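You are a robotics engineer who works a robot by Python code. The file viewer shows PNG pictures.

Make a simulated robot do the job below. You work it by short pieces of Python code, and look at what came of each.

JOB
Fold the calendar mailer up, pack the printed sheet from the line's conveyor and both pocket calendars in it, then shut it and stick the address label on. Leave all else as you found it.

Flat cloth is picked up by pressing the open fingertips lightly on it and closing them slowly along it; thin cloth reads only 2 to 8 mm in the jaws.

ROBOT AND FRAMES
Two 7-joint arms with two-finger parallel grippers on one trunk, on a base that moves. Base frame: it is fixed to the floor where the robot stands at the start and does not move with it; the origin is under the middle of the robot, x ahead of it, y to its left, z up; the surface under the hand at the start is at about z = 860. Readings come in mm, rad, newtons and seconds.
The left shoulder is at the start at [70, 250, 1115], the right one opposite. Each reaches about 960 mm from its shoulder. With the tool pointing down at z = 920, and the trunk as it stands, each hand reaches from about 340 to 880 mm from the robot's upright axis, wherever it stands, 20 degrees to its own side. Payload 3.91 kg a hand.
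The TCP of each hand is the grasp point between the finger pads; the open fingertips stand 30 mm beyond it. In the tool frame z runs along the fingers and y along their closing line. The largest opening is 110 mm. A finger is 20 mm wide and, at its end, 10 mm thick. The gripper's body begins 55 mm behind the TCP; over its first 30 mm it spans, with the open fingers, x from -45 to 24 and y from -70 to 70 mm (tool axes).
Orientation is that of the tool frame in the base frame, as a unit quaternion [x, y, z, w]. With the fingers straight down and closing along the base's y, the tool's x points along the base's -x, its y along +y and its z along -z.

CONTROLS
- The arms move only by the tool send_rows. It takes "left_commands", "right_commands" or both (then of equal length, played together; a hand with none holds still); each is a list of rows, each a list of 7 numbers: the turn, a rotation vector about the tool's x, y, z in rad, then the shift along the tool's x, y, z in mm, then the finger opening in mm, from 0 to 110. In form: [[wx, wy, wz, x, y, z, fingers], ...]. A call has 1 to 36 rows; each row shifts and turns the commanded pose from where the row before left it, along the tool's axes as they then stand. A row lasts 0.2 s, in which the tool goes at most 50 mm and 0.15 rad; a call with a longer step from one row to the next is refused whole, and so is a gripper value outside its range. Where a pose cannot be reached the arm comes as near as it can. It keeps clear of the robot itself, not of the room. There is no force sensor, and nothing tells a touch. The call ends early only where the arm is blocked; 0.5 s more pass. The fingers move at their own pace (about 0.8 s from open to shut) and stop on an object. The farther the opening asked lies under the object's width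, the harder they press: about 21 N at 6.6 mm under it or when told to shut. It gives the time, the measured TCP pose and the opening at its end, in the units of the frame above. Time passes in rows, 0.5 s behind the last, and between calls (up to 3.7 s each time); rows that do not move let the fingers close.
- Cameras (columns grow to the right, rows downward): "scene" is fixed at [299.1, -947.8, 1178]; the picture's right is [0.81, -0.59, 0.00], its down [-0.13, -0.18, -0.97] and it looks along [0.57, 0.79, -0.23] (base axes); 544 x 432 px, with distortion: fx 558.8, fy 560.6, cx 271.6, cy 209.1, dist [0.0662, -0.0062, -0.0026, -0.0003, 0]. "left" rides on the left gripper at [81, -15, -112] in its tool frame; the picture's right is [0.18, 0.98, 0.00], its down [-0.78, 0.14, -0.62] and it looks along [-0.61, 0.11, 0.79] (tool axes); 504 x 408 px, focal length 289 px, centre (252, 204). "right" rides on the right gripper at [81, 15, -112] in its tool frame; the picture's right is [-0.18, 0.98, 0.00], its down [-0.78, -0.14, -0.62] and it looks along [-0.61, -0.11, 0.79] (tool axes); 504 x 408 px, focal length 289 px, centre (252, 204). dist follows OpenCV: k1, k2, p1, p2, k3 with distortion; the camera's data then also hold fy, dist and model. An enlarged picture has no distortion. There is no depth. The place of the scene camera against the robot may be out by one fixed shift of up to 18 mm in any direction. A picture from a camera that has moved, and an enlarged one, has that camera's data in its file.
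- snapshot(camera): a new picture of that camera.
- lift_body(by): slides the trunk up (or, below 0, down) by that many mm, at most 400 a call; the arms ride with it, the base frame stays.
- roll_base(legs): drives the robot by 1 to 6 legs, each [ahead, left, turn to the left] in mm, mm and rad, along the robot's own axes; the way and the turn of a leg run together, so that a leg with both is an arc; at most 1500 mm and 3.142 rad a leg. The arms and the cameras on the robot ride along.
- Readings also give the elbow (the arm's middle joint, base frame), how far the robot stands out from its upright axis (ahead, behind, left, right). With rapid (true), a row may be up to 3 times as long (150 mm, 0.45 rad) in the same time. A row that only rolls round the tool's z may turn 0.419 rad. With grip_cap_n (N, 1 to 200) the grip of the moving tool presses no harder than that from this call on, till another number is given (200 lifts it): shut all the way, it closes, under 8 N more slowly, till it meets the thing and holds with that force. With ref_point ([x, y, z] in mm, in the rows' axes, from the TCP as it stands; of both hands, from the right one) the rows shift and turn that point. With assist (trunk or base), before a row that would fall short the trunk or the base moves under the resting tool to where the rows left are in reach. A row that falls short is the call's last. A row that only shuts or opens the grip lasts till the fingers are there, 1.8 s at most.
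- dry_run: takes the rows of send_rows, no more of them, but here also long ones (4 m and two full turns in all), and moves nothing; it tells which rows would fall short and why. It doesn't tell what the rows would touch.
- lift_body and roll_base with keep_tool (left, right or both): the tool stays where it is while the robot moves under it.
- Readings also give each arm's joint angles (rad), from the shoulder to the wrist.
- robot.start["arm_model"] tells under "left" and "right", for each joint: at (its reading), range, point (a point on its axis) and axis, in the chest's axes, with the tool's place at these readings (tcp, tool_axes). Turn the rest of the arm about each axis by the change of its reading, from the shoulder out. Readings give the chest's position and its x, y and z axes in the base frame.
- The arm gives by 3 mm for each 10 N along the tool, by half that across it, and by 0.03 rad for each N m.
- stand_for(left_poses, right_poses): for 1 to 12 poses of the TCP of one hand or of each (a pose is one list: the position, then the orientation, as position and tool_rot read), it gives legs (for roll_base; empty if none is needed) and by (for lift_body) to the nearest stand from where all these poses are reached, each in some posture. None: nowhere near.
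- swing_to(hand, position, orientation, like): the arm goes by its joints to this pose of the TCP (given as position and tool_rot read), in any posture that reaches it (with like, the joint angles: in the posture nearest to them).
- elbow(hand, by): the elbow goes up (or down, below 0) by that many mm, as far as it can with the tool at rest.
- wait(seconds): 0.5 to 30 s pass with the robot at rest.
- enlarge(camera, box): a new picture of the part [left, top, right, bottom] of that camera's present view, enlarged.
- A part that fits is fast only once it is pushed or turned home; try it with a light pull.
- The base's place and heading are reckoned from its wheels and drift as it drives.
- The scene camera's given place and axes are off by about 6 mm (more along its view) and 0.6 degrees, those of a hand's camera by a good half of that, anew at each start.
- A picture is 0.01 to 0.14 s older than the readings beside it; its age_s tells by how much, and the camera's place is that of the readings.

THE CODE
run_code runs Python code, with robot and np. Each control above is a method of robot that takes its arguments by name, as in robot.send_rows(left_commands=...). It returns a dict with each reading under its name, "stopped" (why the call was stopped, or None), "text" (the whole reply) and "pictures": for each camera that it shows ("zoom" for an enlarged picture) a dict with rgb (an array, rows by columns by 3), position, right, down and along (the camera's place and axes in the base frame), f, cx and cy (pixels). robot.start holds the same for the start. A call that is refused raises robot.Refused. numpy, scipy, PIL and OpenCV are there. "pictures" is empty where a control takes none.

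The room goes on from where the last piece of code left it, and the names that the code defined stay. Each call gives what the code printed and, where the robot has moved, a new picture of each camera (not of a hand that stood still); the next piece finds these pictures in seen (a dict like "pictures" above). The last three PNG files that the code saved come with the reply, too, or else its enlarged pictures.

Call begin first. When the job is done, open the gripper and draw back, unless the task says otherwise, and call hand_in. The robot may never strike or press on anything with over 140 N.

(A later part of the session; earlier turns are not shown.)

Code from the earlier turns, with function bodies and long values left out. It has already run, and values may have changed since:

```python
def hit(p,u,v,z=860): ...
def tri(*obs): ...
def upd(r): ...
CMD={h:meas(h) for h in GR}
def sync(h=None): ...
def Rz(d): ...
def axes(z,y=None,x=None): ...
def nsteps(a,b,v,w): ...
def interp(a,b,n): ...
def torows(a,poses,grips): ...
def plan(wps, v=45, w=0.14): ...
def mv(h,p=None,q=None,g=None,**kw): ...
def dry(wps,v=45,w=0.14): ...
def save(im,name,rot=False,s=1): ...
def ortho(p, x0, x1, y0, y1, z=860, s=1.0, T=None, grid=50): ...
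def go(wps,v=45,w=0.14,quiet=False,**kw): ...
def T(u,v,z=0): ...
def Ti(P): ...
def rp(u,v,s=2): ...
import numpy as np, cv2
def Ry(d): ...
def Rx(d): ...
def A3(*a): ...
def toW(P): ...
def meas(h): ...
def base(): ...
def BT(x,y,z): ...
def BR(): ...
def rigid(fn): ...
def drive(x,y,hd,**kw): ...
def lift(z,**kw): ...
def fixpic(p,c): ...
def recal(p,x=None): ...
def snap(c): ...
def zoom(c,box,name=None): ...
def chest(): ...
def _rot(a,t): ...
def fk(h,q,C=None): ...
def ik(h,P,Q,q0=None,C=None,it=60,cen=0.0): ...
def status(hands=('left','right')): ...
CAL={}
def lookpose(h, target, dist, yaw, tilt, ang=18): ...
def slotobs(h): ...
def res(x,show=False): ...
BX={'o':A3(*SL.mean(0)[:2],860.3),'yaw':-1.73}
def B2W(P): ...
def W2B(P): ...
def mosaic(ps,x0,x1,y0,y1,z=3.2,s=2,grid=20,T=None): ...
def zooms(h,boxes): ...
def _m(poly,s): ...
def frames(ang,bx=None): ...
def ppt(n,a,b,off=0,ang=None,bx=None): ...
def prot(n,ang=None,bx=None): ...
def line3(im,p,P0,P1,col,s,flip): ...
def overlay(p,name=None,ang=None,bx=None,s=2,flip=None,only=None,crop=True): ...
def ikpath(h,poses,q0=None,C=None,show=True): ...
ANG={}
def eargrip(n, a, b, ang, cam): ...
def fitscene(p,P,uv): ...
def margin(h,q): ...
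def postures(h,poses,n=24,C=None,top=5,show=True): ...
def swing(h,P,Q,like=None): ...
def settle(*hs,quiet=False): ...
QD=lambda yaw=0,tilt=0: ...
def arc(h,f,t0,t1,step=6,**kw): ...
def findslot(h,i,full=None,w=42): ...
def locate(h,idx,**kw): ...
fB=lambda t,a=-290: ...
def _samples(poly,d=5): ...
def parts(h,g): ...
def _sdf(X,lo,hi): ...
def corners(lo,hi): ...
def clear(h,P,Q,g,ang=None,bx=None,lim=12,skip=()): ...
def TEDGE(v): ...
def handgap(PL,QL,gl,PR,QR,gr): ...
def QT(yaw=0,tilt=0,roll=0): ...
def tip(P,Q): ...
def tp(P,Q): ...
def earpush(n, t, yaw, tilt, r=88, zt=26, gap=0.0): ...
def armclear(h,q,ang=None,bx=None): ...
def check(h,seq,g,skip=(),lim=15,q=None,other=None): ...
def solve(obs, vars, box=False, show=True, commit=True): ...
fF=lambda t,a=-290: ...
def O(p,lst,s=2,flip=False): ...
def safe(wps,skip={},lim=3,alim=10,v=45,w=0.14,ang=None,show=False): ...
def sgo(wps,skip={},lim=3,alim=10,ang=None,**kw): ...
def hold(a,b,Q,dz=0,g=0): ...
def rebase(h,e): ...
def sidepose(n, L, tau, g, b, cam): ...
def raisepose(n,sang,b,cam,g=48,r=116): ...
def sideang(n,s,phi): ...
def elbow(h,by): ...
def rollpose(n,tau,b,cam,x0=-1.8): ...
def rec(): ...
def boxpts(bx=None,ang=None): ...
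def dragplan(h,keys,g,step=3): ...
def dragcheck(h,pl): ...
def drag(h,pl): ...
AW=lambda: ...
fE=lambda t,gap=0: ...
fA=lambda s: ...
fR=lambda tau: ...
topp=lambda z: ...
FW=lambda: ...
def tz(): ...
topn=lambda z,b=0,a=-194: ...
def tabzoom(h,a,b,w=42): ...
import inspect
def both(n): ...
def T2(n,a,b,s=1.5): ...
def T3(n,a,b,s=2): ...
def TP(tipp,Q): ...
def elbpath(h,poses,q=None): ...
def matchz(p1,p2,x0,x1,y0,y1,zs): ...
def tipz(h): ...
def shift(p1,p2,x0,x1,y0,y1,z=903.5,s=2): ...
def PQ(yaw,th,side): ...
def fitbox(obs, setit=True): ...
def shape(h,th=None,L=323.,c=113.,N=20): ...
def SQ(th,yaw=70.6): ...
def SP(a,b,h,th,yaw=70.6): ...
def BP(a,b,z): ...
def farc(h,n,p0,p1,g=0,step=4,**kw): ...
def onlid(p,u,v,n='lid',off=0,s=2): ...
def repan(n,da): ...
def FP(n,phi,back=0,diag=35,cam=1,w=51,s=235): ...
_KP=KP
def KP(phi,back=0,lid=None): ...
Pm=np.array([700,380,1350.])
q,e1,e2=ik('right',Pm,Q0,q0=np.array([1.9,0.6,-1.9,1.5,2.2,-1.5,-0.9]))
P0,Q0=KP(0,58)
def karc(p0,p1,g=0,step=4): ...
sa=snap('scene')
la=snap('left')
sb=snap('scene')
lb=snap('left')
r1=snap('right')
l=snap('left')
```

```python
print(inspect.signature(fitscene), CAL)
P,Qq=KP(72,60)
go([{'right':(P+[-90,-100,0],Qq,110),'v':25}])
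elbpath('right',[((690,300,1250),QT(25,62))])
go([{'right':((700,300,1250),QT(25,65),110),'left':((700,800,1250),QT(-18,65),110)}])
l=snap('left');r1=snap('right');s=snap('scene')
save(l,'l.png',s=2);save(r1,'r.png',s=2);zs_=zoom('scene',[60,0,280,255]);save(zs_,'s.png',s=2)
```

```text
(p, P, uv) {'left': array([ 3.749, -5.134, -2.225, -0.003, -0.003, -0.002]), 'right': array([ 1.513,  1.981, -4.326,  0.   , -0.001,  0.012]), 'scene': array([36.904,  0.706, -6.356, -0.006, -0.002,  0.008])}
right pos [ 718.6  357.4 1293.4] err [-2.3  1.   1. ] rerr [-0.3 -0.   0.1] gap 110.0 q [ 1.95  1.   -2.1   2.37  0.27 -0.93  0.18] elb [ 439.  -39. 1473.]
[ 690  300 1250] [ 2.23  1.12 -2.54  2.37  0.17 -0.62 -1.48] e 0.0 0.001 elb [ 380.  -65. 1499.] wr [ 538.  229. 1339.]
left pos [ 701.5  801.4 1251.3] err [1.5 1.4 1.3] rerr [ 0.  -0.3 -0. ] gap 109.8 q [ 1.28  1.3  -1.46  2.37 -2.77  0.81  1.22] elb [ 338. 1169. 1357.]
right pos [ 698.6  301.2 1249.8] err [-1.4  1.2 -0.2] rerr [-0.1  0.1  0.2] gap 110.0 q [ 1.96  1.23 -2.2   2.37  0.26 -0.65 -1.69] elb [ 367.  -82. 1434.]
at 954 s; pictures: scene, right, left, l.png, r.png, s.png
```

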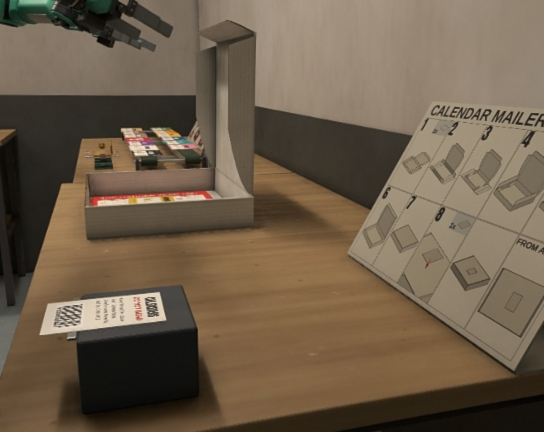

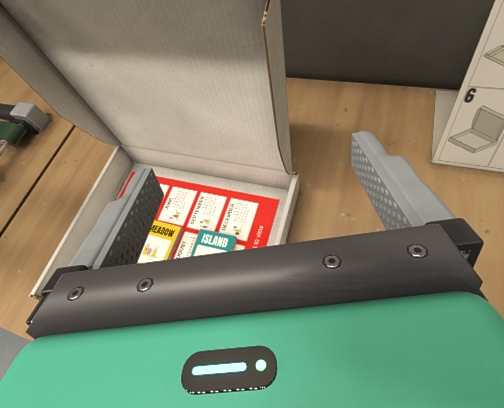

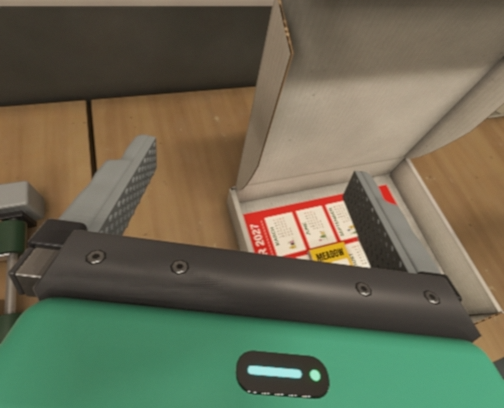

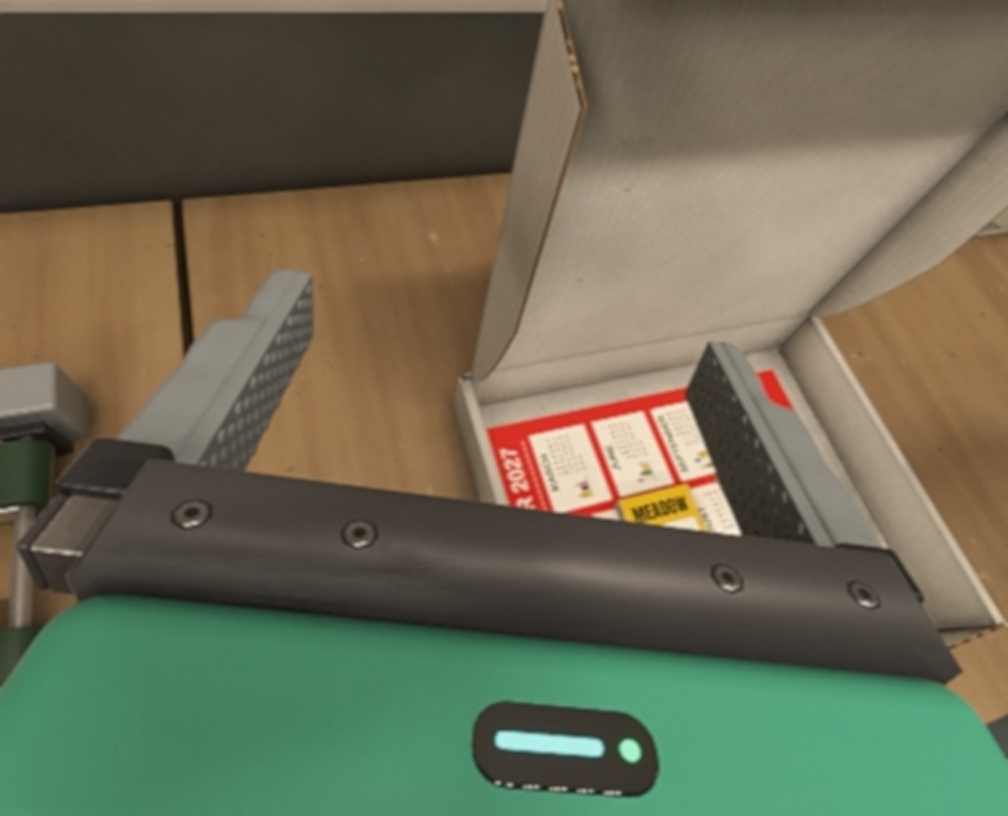

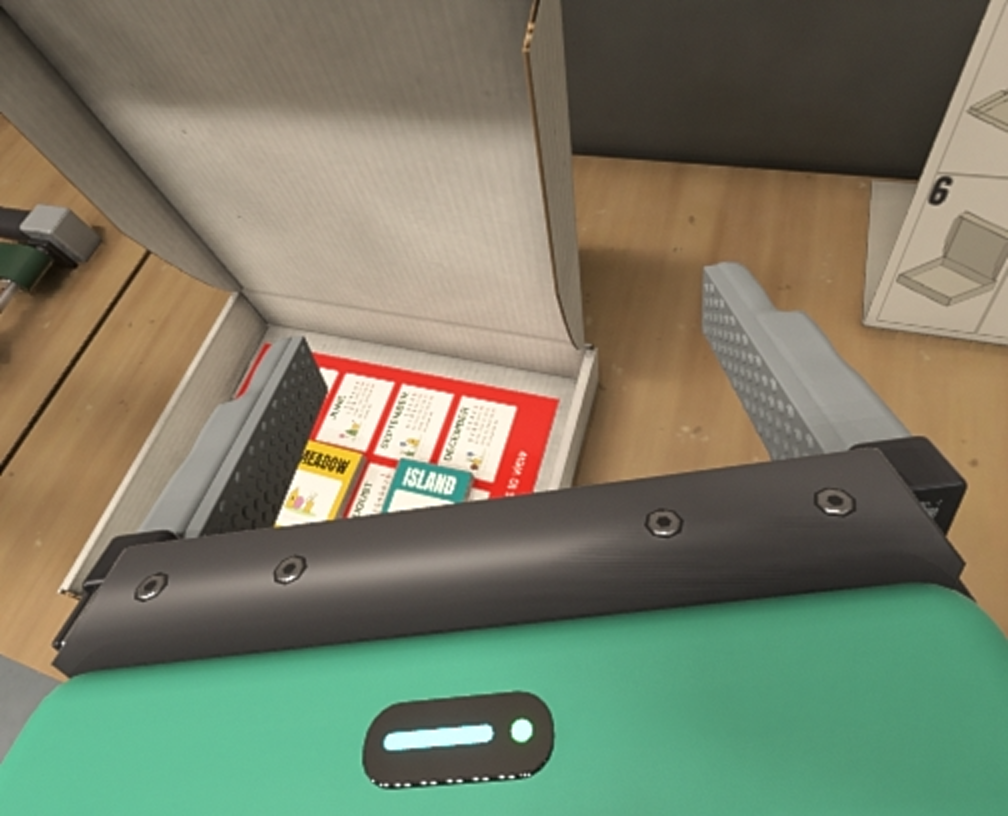

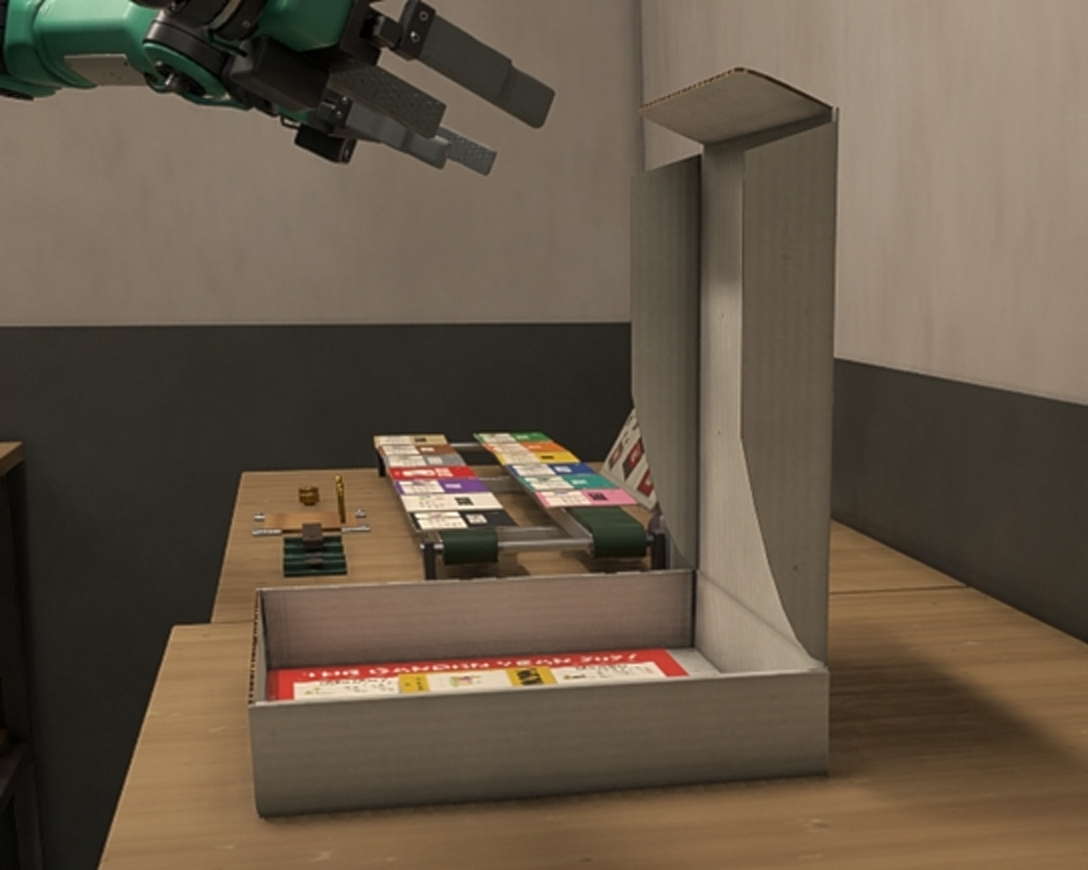

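```python
ANG['tuck']=68
ob=O(l,[('lf',242,-528,583,105),('sn',-263,166,1001,625),('sf',263,-166,459,380),('sn',-263,-166,817,318)])+O(r1,[('ln',-242,-528,526,50),('sn',-263,-166,596,349),('sf',263,-166,234,292),('sf',263,166,60,592)])
solve(ob,['lid'],box=True)
for p,pts in ((r1,[(559,399),(267,345)]),(l,[(772,371),(488,429)])):
    print([np.round(W2B(hit(p,u/2,v/2,866)),1) for u,v in pts])
P=[ppt('sn',-263,166,-1.5),ppt('sn',-263,-166,-1.5),ppt('sn',-198.5,166,-1.5)-[0,0,1.5],ppt('sn',-198.5,-166,-1.5)-[0,0,1.5],ppt('sf',263,166),ppt('sf',263,-166),ppt('lid',-189.5,-554.5,-1.5),ppt('ln',-242,-528),ppt('ln',-242,-368),ppt('lf',242,-528)]
uv=[(248,703),(829,669),(260,817),(827,772),(258,589),(697,569),(838,107),(745,151),(741,437),(631,174)]
print(zs_['f'],zs_['cx'],zs_['cy'],zs_['rgb'].shape)
CAL0=CAL['scene'].copy()
try:
    print(fitscene(zs_,np.array(P),np.array(uv)/2.))
except Exception as e: print('ERR',e)
print(CAL['scene'])
```

```text
{'lid': 0.6} [727.5 538.2 860.3] 93.38 res [1.  6.4 2.3 3.3 1.8 2.5 3.9 1.7]
[array([-168.7, -137.5,    5.7]), array([ 178.7, -134.7,    5.7])]
[array([-165.9, -137.1,    5.7]), array([ 172.9, -139.9,    5.7])]
965.8 445.7 356.0 (435, 544, 3)
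[69.833 15.816 -7.829] [-0.26   0.288  2.401] [ 1.3  2.3 -3.1 -2.2 -1.3  1.9 -0.1 -0.1  0.4  0.4 -1.8 -1.8  2.3  0.5  0.1 -0.3  0.1 -2.9  2.1  2. ]
[69.833 15.816 -7.829 -0.005  0.005  0.042]
[36.904  0.706 -6.356 -0.006 -0.002  0.008]
at 954 s; pictures: none, as the robot has not moved
```

```python
CAL['scene']=np.array([69.833,15.816,-7.829,*np.radians([-0.26,0.288,2.401])])
z=zoom('scene',[60,0,280,255]);overlay(z,'s.png',flip=False)
lift(1400)
go([{'right':((670,410,1130),QT(15,32),110),'left':((670,680,1130),QT(-5,32),110)}])
l=snap('left');r1=snap('right')
overlay(l,'l.png',flip=False);overlay(r1,'r.png',flip=False)
```

```text
base [150.8 539.    0.6] chest z 1398.0 None []
left pos [ 670.5  682.3 1130.4] err [0.5 2.3 0.4] rerr [0.2 0.2 0.3] gap 109.8 q [ 1.25  0.78 -1.54  2.24 -2.42  1.45  1.4 ] elb [ 504. 1057. 1303.]
right pos [ 669.6  408.2 1128.8] err [-0.4 -1.8 -1.2] rerr [-0.  -0.2 -0.1] gap 110.0 q [ 1.78  0.68 -2.14  2.24  0.79 -1.05 -1.55] elb [ 539.   48. 1458.]
at 957 s; pictures: scene, right, left, s.png, l.png, r.png
```

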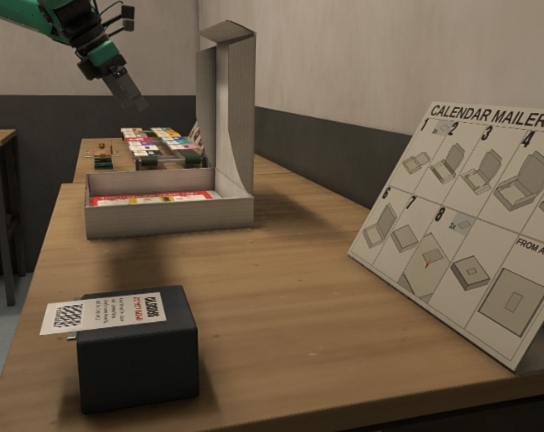

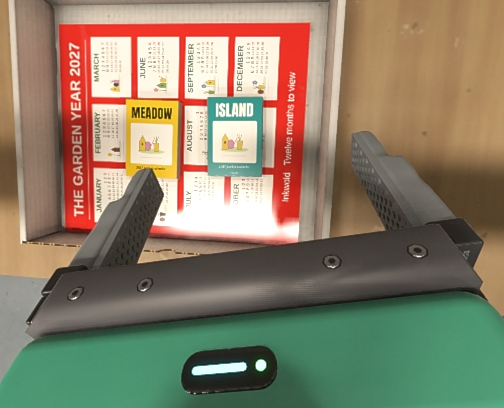

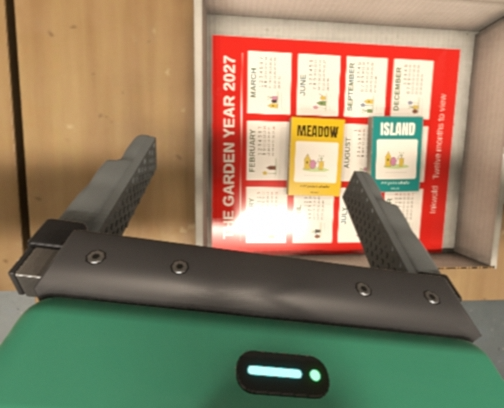

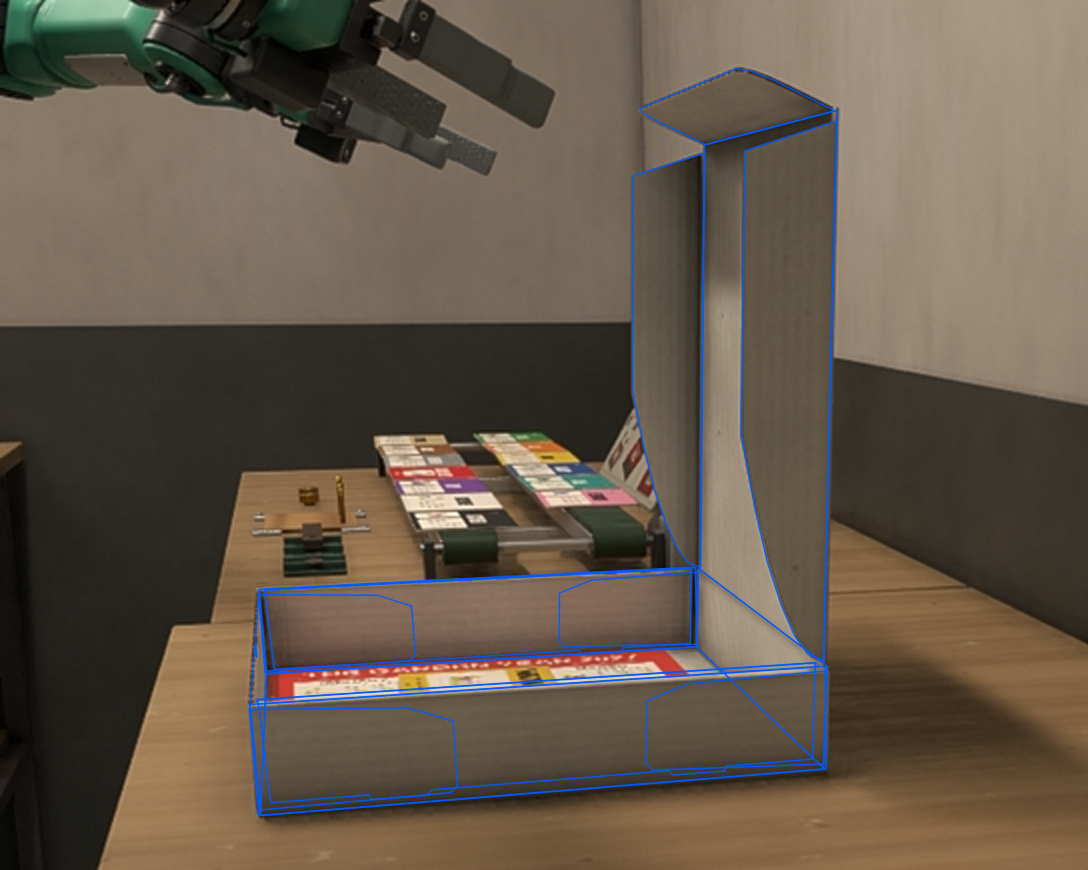

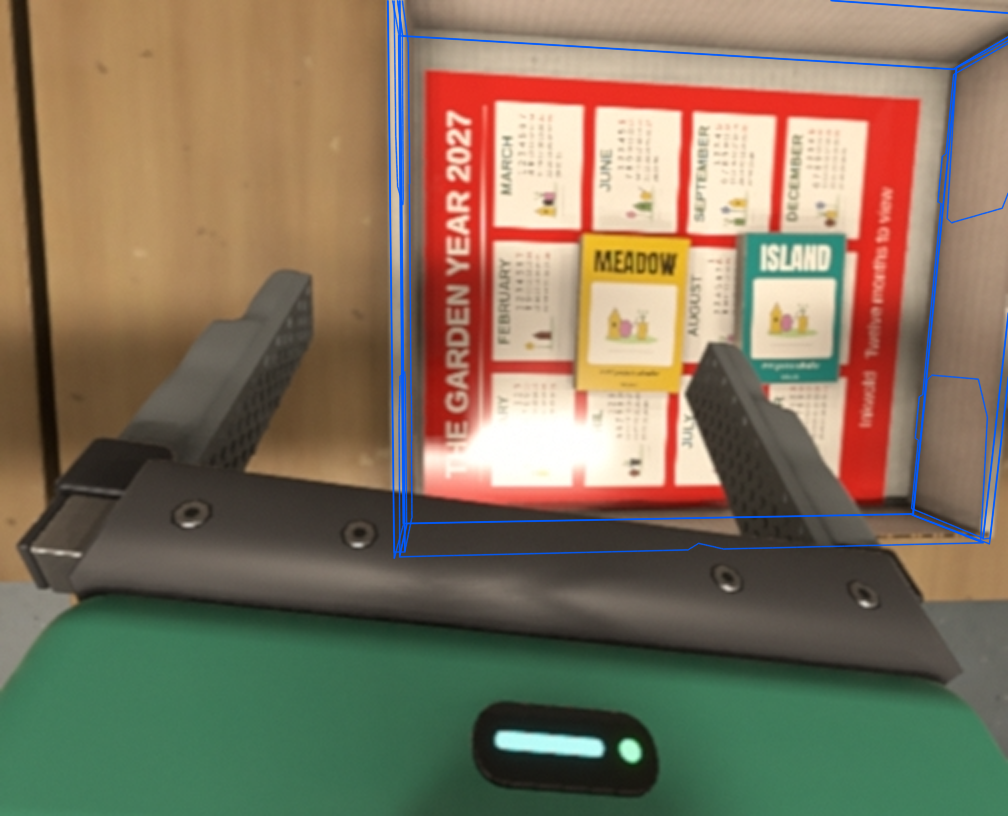

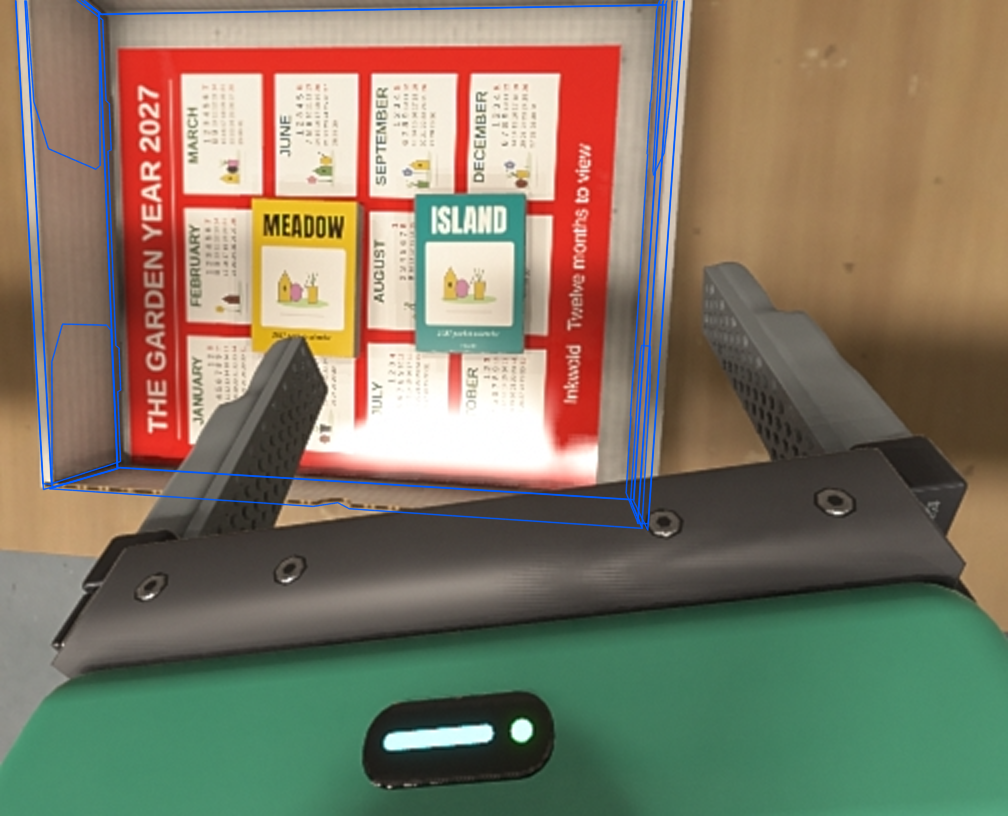

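```python
ob=O(l,[('sn',-263,166,988,537)])+O(r1,[('sf',263,166,44,485),('front',0,217,338,500)])
print([np.round(W2B(hit(p,u/2,v/2,z)),1) for p,u,v,z in [(l,988,536,925.5),(r1,43,485,925.5),(r1,337,500,914),(r1,690,0,926),(l,387,0,926),(r1,118,48,866),(r1,621,45,866),(r1,131,461,866)]])
QW=QT(FW()-90,0)
def BP(a,b,z): p=B2W(np.array([a,b,0.]));p[2]=z;return p
elbpath('left',[(BP(80,150,1050),QT(-45,15)),(BP(60,164,1000),QW),(BP(60,164,925),QW),(BP(60,180,925),QW)])
QS=QT(FW()+20,15)
elbpath('right',[(BP(-60,-60,1000),QS),(TP(BP(-30,-80,868),QS),QS)])
```

```text
[array([-198.3,  160.7,   65.2]), array([200. , 163.2,  65.2]), array([  0.5, 163.7,  53.7]), array([-202.3, -133. ,   65.7]), array([ 199.5, -152.1,   65.7]), array([ 181.3, -140.3,    5.7]), array([-170.8, -138.9,    5.7]), array([183.5, 158.1,   5.7])]
[ 573.  609. 1050.] [ 1.23  0.64 -1.72  2.2  -2.2   1.29  0.86] e 0.1 0.004 elb [ 534. 1011. 1283.] wr [ 538.  644. 1234.]
[ 560.  588. 1000.] [ 1.31  0.44 -1.89  2.02 -1.98  1.3   0.16] e 0.0 0.0 elb [ 577.  943. 1297.] wr [ 560.  588. 1190.]
[560. 588. 925.] [ 1.21  0.41 -1.96  1.89 -2.09  1.21  0.13] e 0.1 0.011 elb [ 568.  931. 1256.] wr [ 560.  588. 1115.]
[544. 588. 925.] [ 1.2   0.41 -1.97  1.93 -2.12  1.22  0.17] e 0.0 0.0 elb [ 567.  931. 1252.] wr [ 544.  587. 1115.]
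[ 791.  482. 1000.] [ 1.61  0.29 -2.21  1.5   1.4  -0.77 -2.2 ] e 0.0 0.002 elb [ 612.  191. 1399.] wr [ 746.  462. 1184.]
[802. 510. 897.] [ 1.4   0.15 -2.23  1.23  1.37 -0.69 -2.24] e 0.0 0.0 elb [ 614.  245. 1318.] wr [ 757.  490. 1081.]
at 957 s; pictures: none, as the robot has not moved
```

```python
BX['o'][0]+=2.3
go([{'right':((690,360,1130),QT(25,32),110)}])
sgo([{'left':(BP(80,150,1050),QT(-45,15),40)},{'left':(BP(60,165,990),QW,30),'v':25},{'left':(BP(60,165,928),QW,26),'v':10}],skip={'left':['front']})
ra=snap('right')
go([{'left':(BP(60,165,928),QW,12),'n':2},{'left':(BP(60,165,928),QW,0),'n':3}])
go([{'left':(BP(60,173,928),QW,0),'v':2}])
rb=snap('right')
print('sheet',shift(ra,rb,780,860,420,600,z=866),'wall',shift(ra,rb,860,900,330,380,z=926))
save(np.hstack([ra['rgb'],rb['rgb']]),'a.png',s=1.5)
```

```text
right pos [ 690.3  359.7 1131. ] err [ 0.3 -0.3  1. ] rerr [-0.3 -0.  -0.3] gap 110.0 q [ 1.82  0.85 -2.19  2.2   0.86 -0.85 -1.92] elb [ 492.   -0. 1454.]
left pos [561.1 591.3 927.3] err [-0.4  2.9 -0.7] rerr [0.2 0.3 0.4] gap 26.5 q [ 1.19  0.42 -1.94  1.9  -2.1   1.22  0.13] elb [ 564.  936. 1256.]
left pos [561.7 591.9 928.7] err [0.2 3.5 0.7] rerr [0.4 0.2 0.4] gap 2.8 q [ 1.19  0.42 -1.94  1.9  -2.1   1.23  0.13] elb [ 561.  939. 1255.]
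left pos [554.3 590.9 928.7] err [0.8 3.  0.7] rerr [0.3 0.2 0.5] gap 2.8 q [ 1.19  0.42 -1.94  1.92 -2.11  1.24  0.15] elb [ 558.  934. 1254.]
sheet (np.float64(-7.5), np.float64(1.5), 0.97) wall (np.float64(-0.5), np.float64(2.5), 0.94)
at 966 s; pictures: scene, right, left, a.png
```

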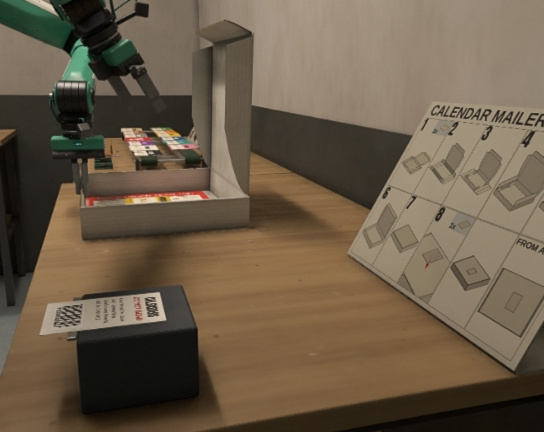

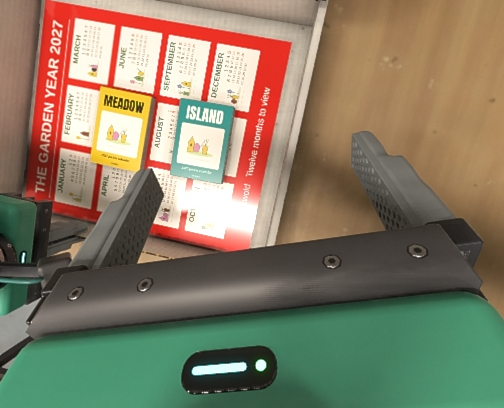

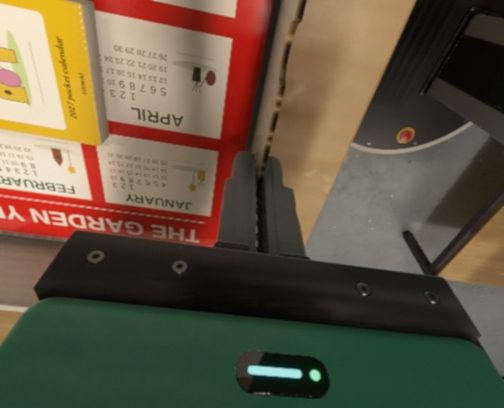

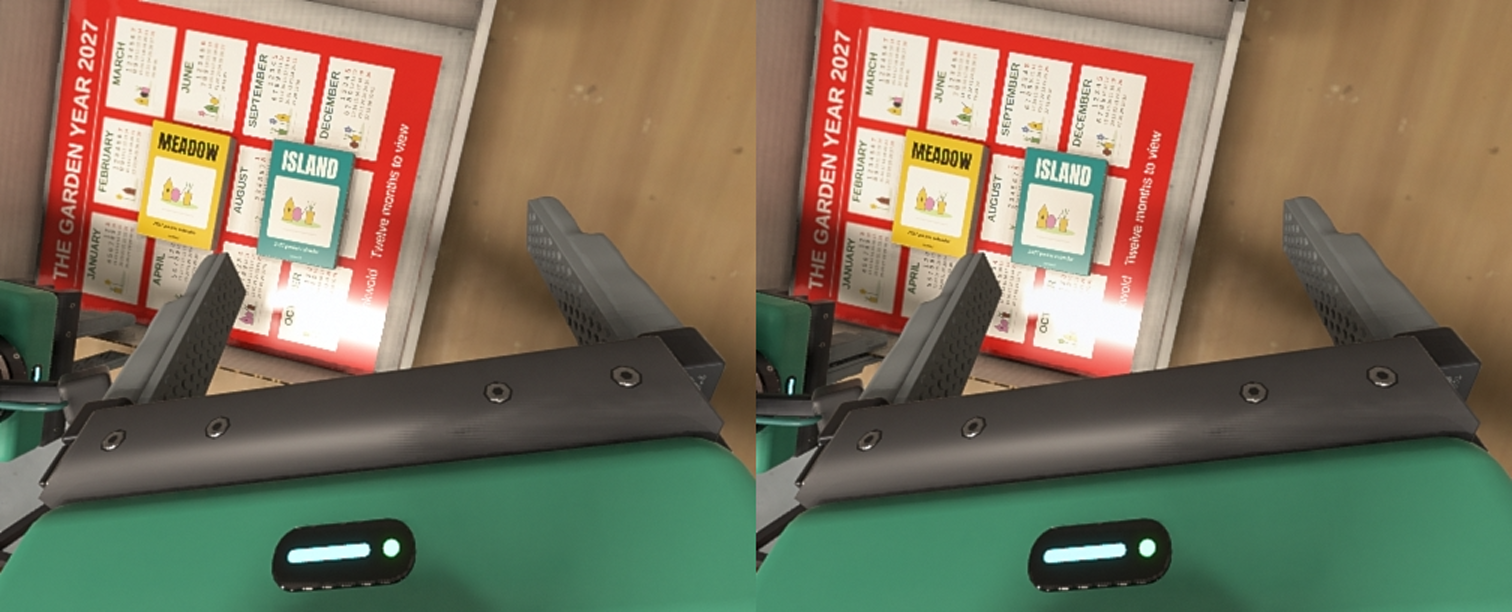

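```python
BX['o']=B2W(np.array([1.5,7.5,0]));BX['o'][2]=860.3
QS=QT(FW(),15)
sgo([{'right':(TP(BP(-10,-62,980),QS),QS,90),'v':25},{'right':(TP(BP(-10,-62,882),QS),QS,90),'v':15}],skip={'right':['floor']})
for z in (874,871,868,865.5):
    go([{'right':(TP(BP(-10,-62,z),QS),QS,90),'v':3}],quiet=True);print(z,np.round(tipz('right'),1))
la=snap('left')
go([{'right':(TP(BP(-10,-75,865.5),QS),QS,90),'v':2}])
go([{'right':(TP(BP(-10,-75,880),QS),QS,90),'v':4},{'right':(TP(BP(-60,-20,1000),QS),QS,110),'v':20},{'right':((690,360,1130),QT(25,32),110)}])
lb=snap('left');rb=snap('right')
save(np.hstack([la['rgb'],lb['rgb']]),'a.png',s=1.5);overlay(rb,'r.png',flip=False)
```

```text
right pos [777.7 530.1 912.7] err [ 0.8 -2.4  1.7] rerr [-0.3  0.1  0.1] gap 90.3 q [ 1.36  0.16 -2.1   1.32  1.17 -0.91 -1.77] elb [ 608.  243. 1308.]
874 [784.  531.8 873.7]
871 [783.2 530.2 871. ]
868 [785.  531.9 867.6]
865.5 [785.  531.8 867.4]
right pos [790.  533.1 896.7] err [ 0.1 -0.1  2.2] rerr [-0.   0.4  0.4] gap 90.3 q [ 1.32  0.13 -2.09  1.24  1.19 -0.88 -1.83] elb [ 605.  253. 1292.]
right pos [ 689.6  359.3 1130.7] err [-0.4 -0.7  0.7] rerr [ 0.1  0.2 -0.2] gap 110.0 q [ 1.81  0.86 -2.18  2.2   0.86 -0.85 -1.92] elb [ 493.   -3. 1453.]
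at 978 s; pictures: scene, a.png, r.png
```

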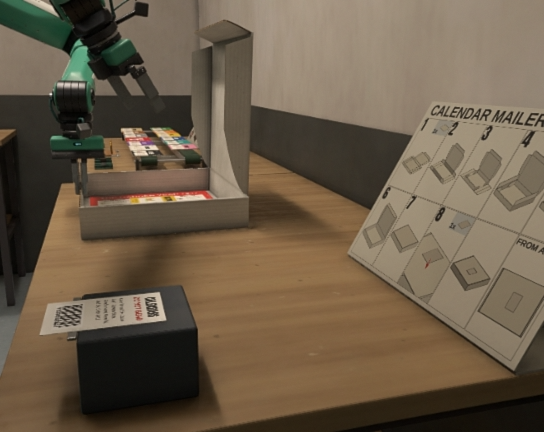

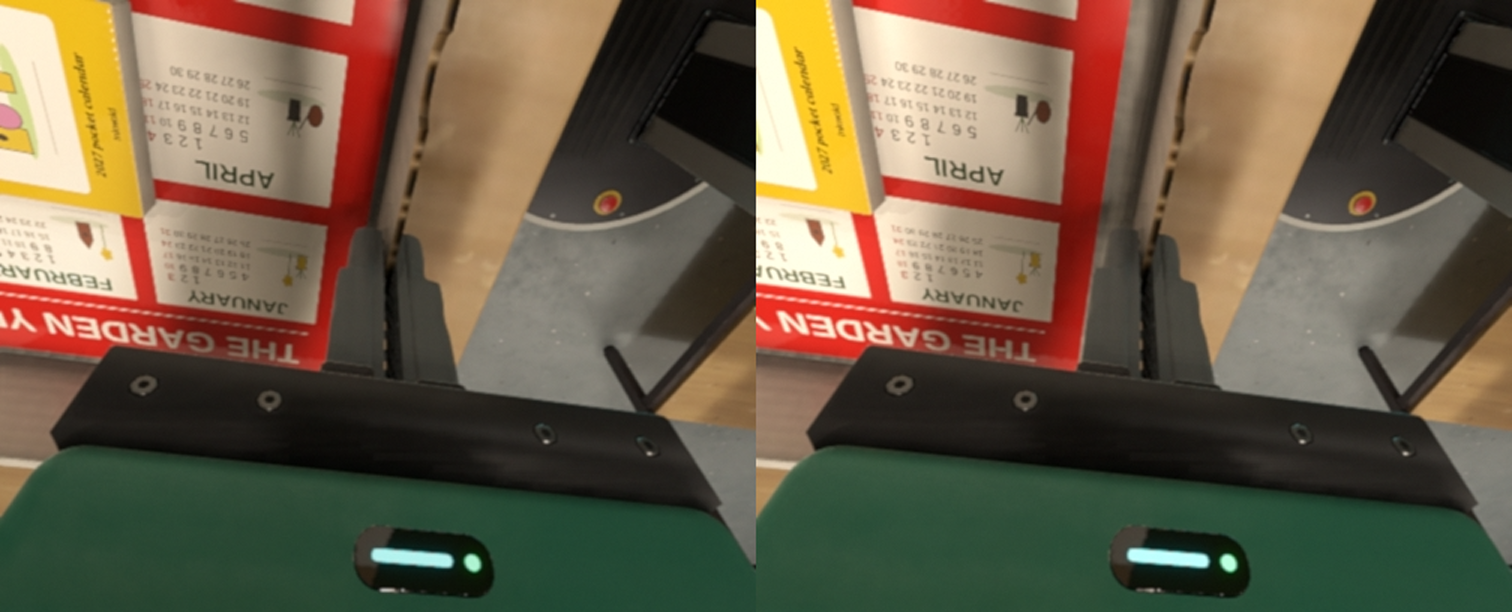

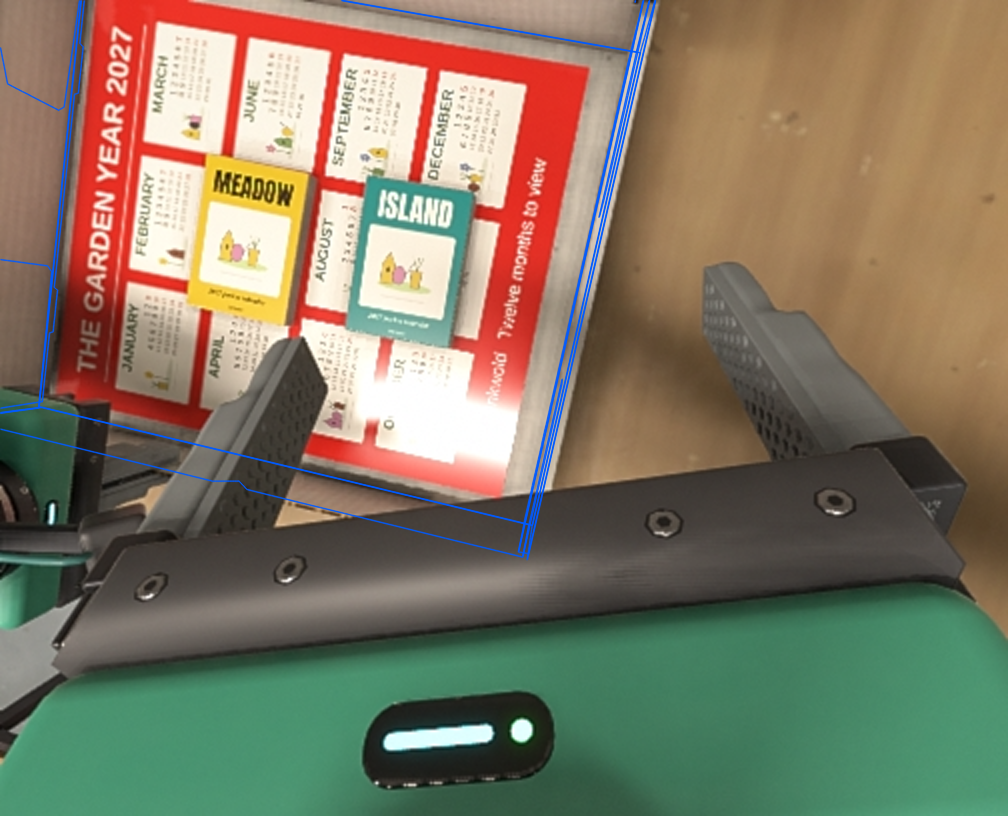

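```python
P,Qq=CMD['left']
d=B2W(np.array([0,20.,0]))-B2W(np.array([0,0.,0]))
go([{'left':(P+d,Qq,0),'v':3}])
BX['o']=BX['o']+d
go([{'left':(P+d,Qq,26),'n':3},{'left':(P+d+[0,0,90],Qq,30),'v':15},{'left':((640,690,1130),QT(-20,25),110),'v':30},{'left':((660,700,1140),QT(-8,40),110),'right':((660,390,1140),QT(15,40),110)}])
l=snap('left');r1=snap('right');z=zoom('scene',[60,0,280,255])
overlay(l,'l.png',flip=False);overlay(r1,'r.png',flip=False);overlay(z,'s.png',flip=False)
```

```text
left pos [535.4 589.2 928.9] err [1.8 2.5 0.9] rerr [0.3 0.2 0.5] gap 2.8 q [ 1.18  0.42 -1.96  1.96 -2.14  1.24  0.21] elb [ 562.  935. 1253.]
left pos [ 660.3  703.2 1139.4] err [ 0.3  3.2 -0.6] rerr [-0.2  0.6 -0.1] gap 109.9 q [ 1.23  0.88 -1.58  2.33 -2.6   1.37  1.4 ] elb [ 473. 1084. 1310.]
right pos [ 659.4  389.5 1141. ] err [-0.6 -0.5  1. ] rerr [ 0.1 -0.3 -0.1] gap 110.0 q [ 1.68  0.8  -2.09  2.33  0.55 -1.12 -1.52] elb [ 516.   15. 1426.]
at 985 s; pictures: scene, right, left, l.png, r.png, s.png
```

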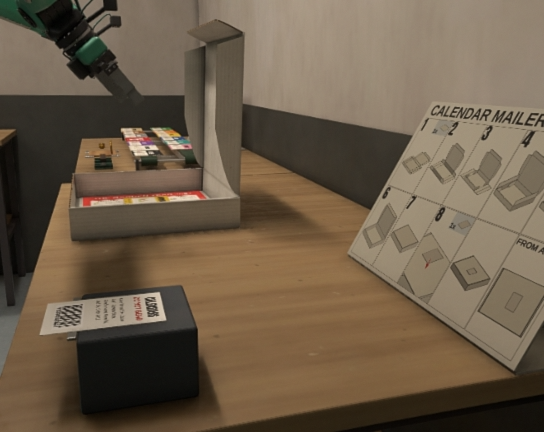

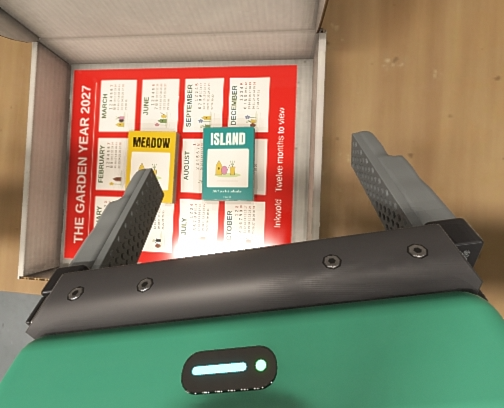

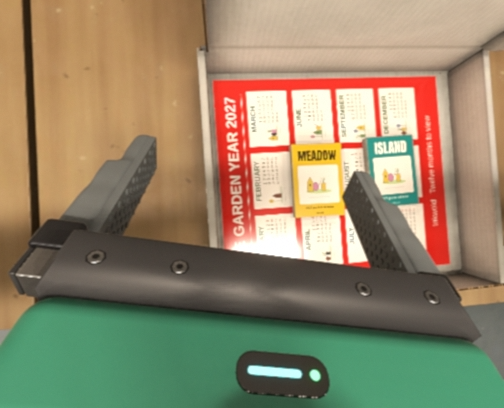

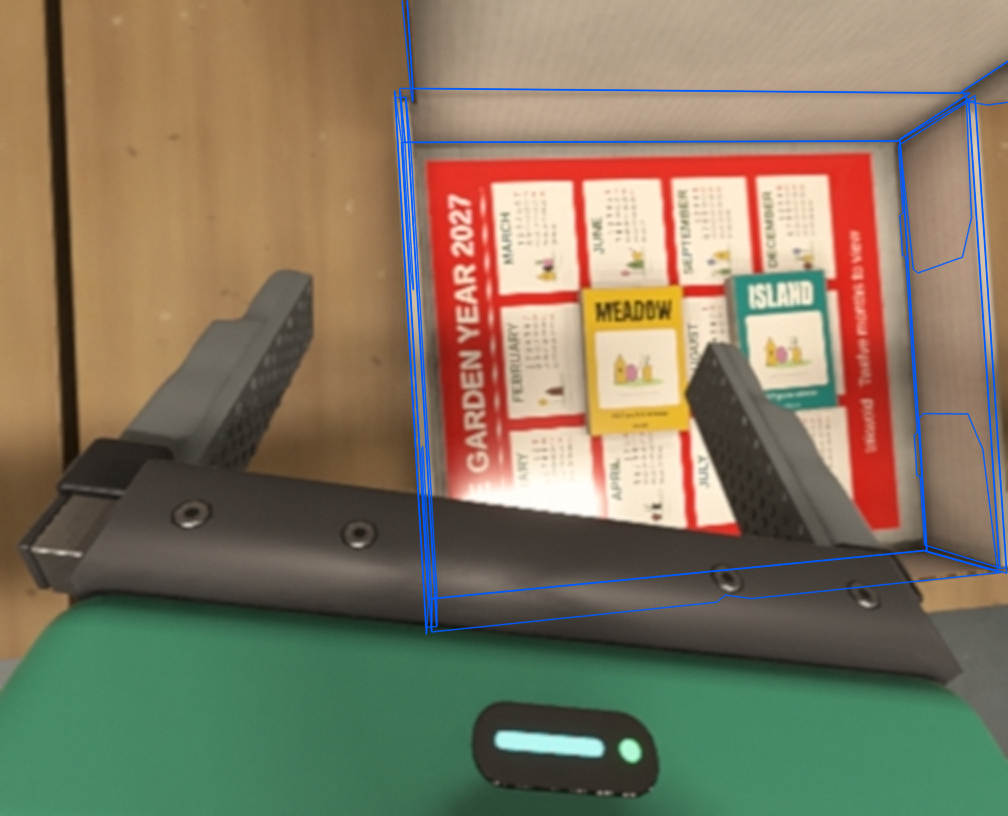

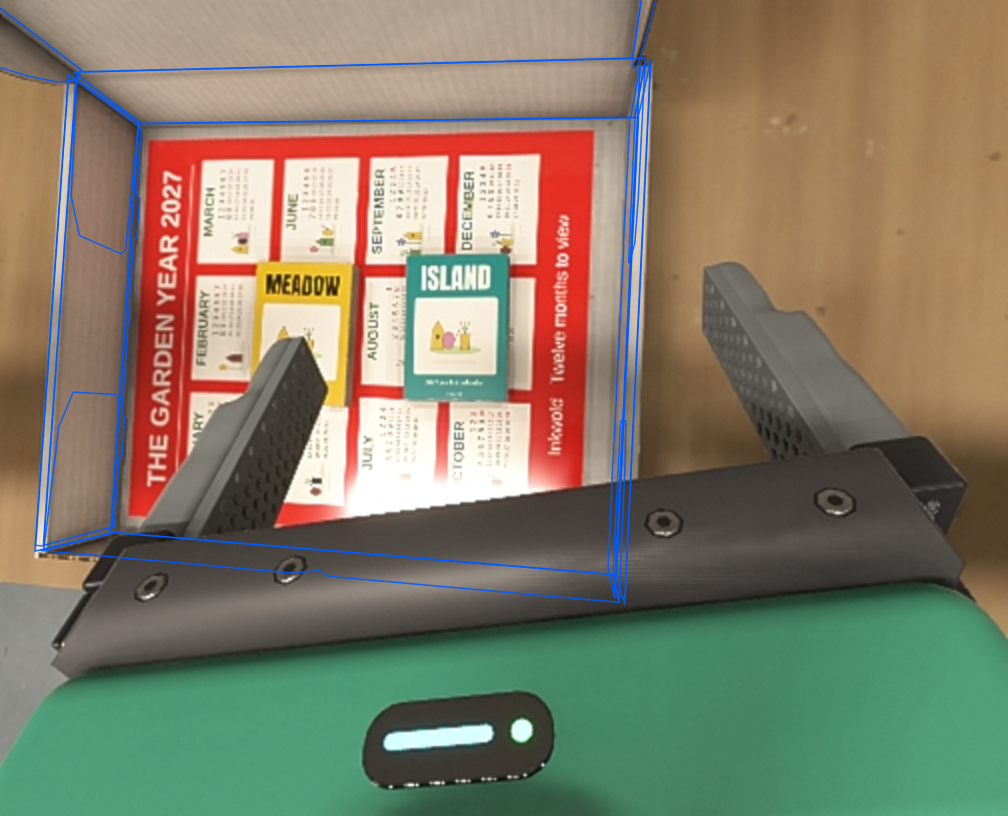

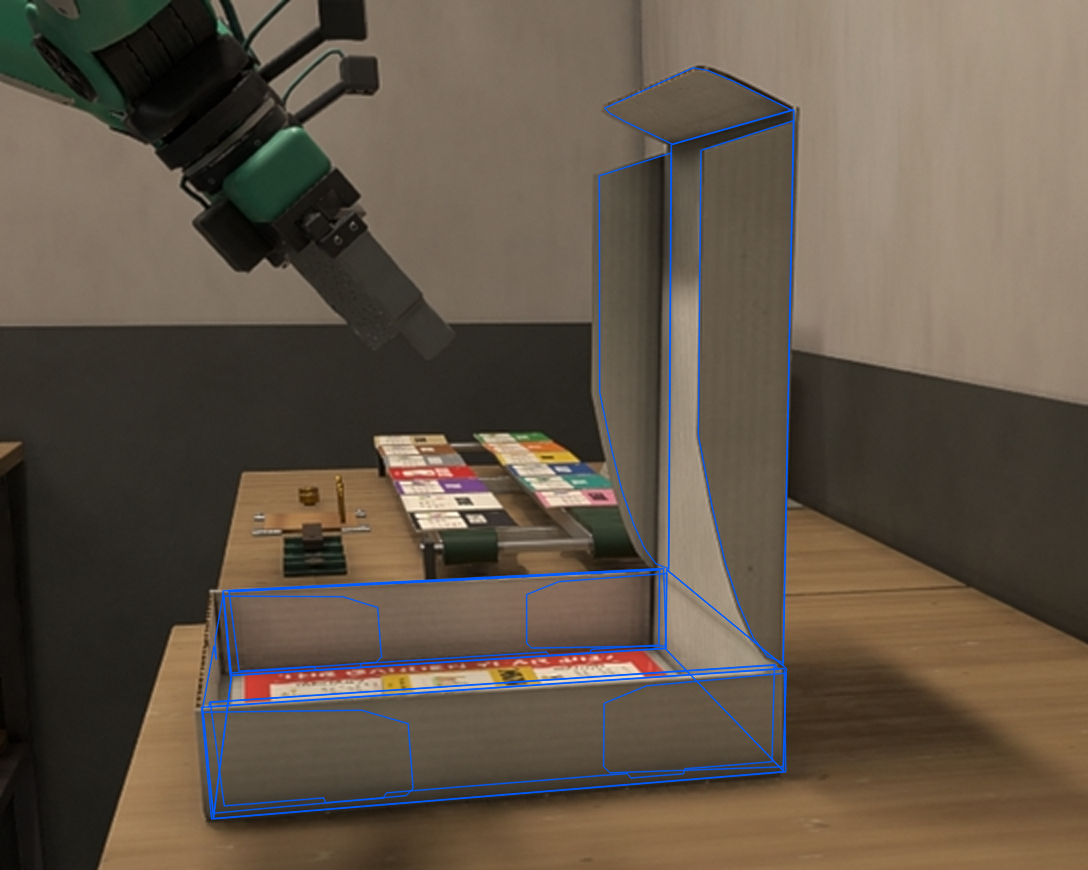

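```python
ob=O(l,[('sn',-263,166,1006,568),('sf',263,-166,395,95),('sn',-263,-166,976,98)])+O(r1,[('sf',263,166,36,551),('sf',263,-166,66,80),('sn',-263,-166,652,61)])
ob+=O(z,[('ln',-242,-528,703,151),('lf',242,-528,596,175),('lid',-189.5,-554.5,798,107),('sn',-263,-166,787,670),('sn',-263,166,203,709),('front',-196,228,197,710),('front',196,228,209,591)])
solve(ob,['lid','front'],box=True)
def LP(th,s=285,a=40,off=0,tilt=None):
    if tilt is None: tilt=np.interp(th,[0,35],[-6,15])
    Q=QT(FW(),tilt)
    c=ppt('lid',a,-229-s,-1.5-off,dict(ANG,lid=th))
    return c+Q.apply([10,0,-30.]),Q
P0,Q0=LP(ANG['lid'],off=12)
print(np.round(P0),np.round(Q0.apply([1,0,0]),2))
elbpath('left',[((700,660,1300),QT(FW(),15)),(P0+[-60,0,95],Q0),(P0+[0,0,90],Q0),(P0,Q0)]+[LP(t) for t in (10,25,45,60,78)]+[(TP(BP(60,-182,895),QT(FW(),15)),QT(FW(),15))])
```

```text
{'lid': 0.5, 'front': 84.3} [701.6 537.1 860.3] 93.83 res [2.8 0.5 2.7 2.8 2.  1.6 0.4 0.9 0.8 1.3 0.5 1.8 3.8]
[ 904.  591. 1239.] [ 0.99  0.07 -0.1 ]
[ 700  660 1300] [ 1.56  0.62 -1.34  1.98 -1.75  1.74  1.38] e 0.0 0.0 elb [ 557. 1006. 1404.] wr [ 651.  657. 1484.]
[ 844.  591. 1334.] [ 1.64  0.21 -1.35  1.08 -1.54  1.87  0.95] e 0.1 0.005 elb [ 614.  853. 1435.] wr [ 863.  592. 1523.]
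[ 904.  591. 1329.] [ 1.67  0.05 -1.38  0.69 -1.59  1.85  0.72] e 0.0 0.001 elb [ 619.  791. 1446.] wr [ 923.  592. 1518.]
[ 904.  591. 1239.] [ 1.55  0.09 -1.42  0.77 -1.63  1.74  0.74] e 0.3 0.011 elb [ 621.  805. 1397.] wr [ 922.  592. 1428.]
[ 842.  587. 1239.] [ 1.52  0.26 -1.42  1.22 -1.66  1.69  1.02] e 0.0 0.001 elb [ 612.  874. 1386.] wr [ 842.  587. 1429.]
[ 765.  581. 1221.] [ 1.49  0.39 -1.45  1.64 -1.79  1.62  1.3 ] e 0.0 0.001 elb [ 597.  922. 1375.] wr [ 735.  580. 1409.]
[ 678.  576. 1169.] [ 1.42  0.44 -1.54  1.95 -1.97  1.59  1.57] e 0.0 0.0 elb [ 587.  941. 1348.] wr [ 629.  572. 1353.]
[ 630.  572. 1112.] [ 1.34  0.43 -1.62  2.05 -2.09  1.57  1.69] e 0.1 0.009 elb [ 581.  939. 1314.] wr [ 581.  569. 1296.]
[ 594.  570. 1031.] [ 1.21  0.42 -1.74  2.05 -2.27  1.5   1.78] e 0.1 0.004 elb [ 569.  933. 1267.] wr [ 545.  567. 1215.]
[871. 609. 924.] [ 1.18  0.21 -1.7   1.   -2.04  1.05  1.03] e 0.0 0.001 elb [ 585.  853. 1248.] wr [ 822.  606. 1108.]
at 985 s; pictures: none, as the robot has not moved
```

```python
sgo([{'right':((650,225,1080),QT(45,52),110),'left':((690,670,1300),QT(FW(),15),60)}])
sgo([{'left':(P0+[-70,0,100],Q0,60),'v':30},{'left':(P0+[0,0,90],Q0,60),'v':20},{'left':(P0,Q0,60),'v':15}])
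def larc(t0,t1,step=2.5):
    N=max(1,int(np.ceil(abs(t1-t0)/step)))
    go([{'left':(*LP(t),60),'n':1} for t in np.linspace(t0,t1,N+1)[1:]])
    ANG['lid']=t1
go([{'left':(*LP(ANG['lid']),60),'v':5}])
larc(ANG['lid'],42)
r1=snap('right');z=zoom('scene',[40,30,280,255])
overlay(r1,'r.png',flip=False);overlay(z,'s.png',flip=False)
```

```text
left pos [ 692.9  671.9 1300.9] err [2.9 1.9 0.9] rerr [ 0.   0.3 -0.2] gap 59.4 q [ 1.54  0.66 -1.33  2.03 -1.75  1.73  1.38] elb [ 547. 1019. 1409.]
right pos [ 650.7  222.3 1080.9] err [ 0.7 -2.7  0.9] rerr [-0.2 -0.2  0.1] gap 110.0 q [ 1.61  1.36 -2.27  2.1   0.74 -0.11 -2.66] elb [ 321. -100. 1404.]
left pos [ 906.4  591.3 1238.6] err [ 2.7  0.5 -0.4] rerr [0.3 0.3 0.2] gap 59.4 q [ 1.57  0.1  -1.51  0.79 -1.55  1.69  0.75] elb [ 619.  810. 1415.]
left pos [ 893.2  591.6 1240.5] err [1.5 1.6 1.1] rerr [0.3 0.3 0.2] gap 59.4 q [ 1.57  0.14 -1.51  0.88 -1.54  1.69  0.81] elb [ 619.  827. 1416.]
left pos [ 690.   578.3 1179.9] err [0.7 1.9 1.1] rerr [0.1 0.2 0.4] gap 59.4 q [ 1.51  0.44 -1.63  1.93 -1.92  1.51  1.58] elb [ 587.  943. 1389.]
at 997 s; pictures: scene, right, left, r.png, s.png
```

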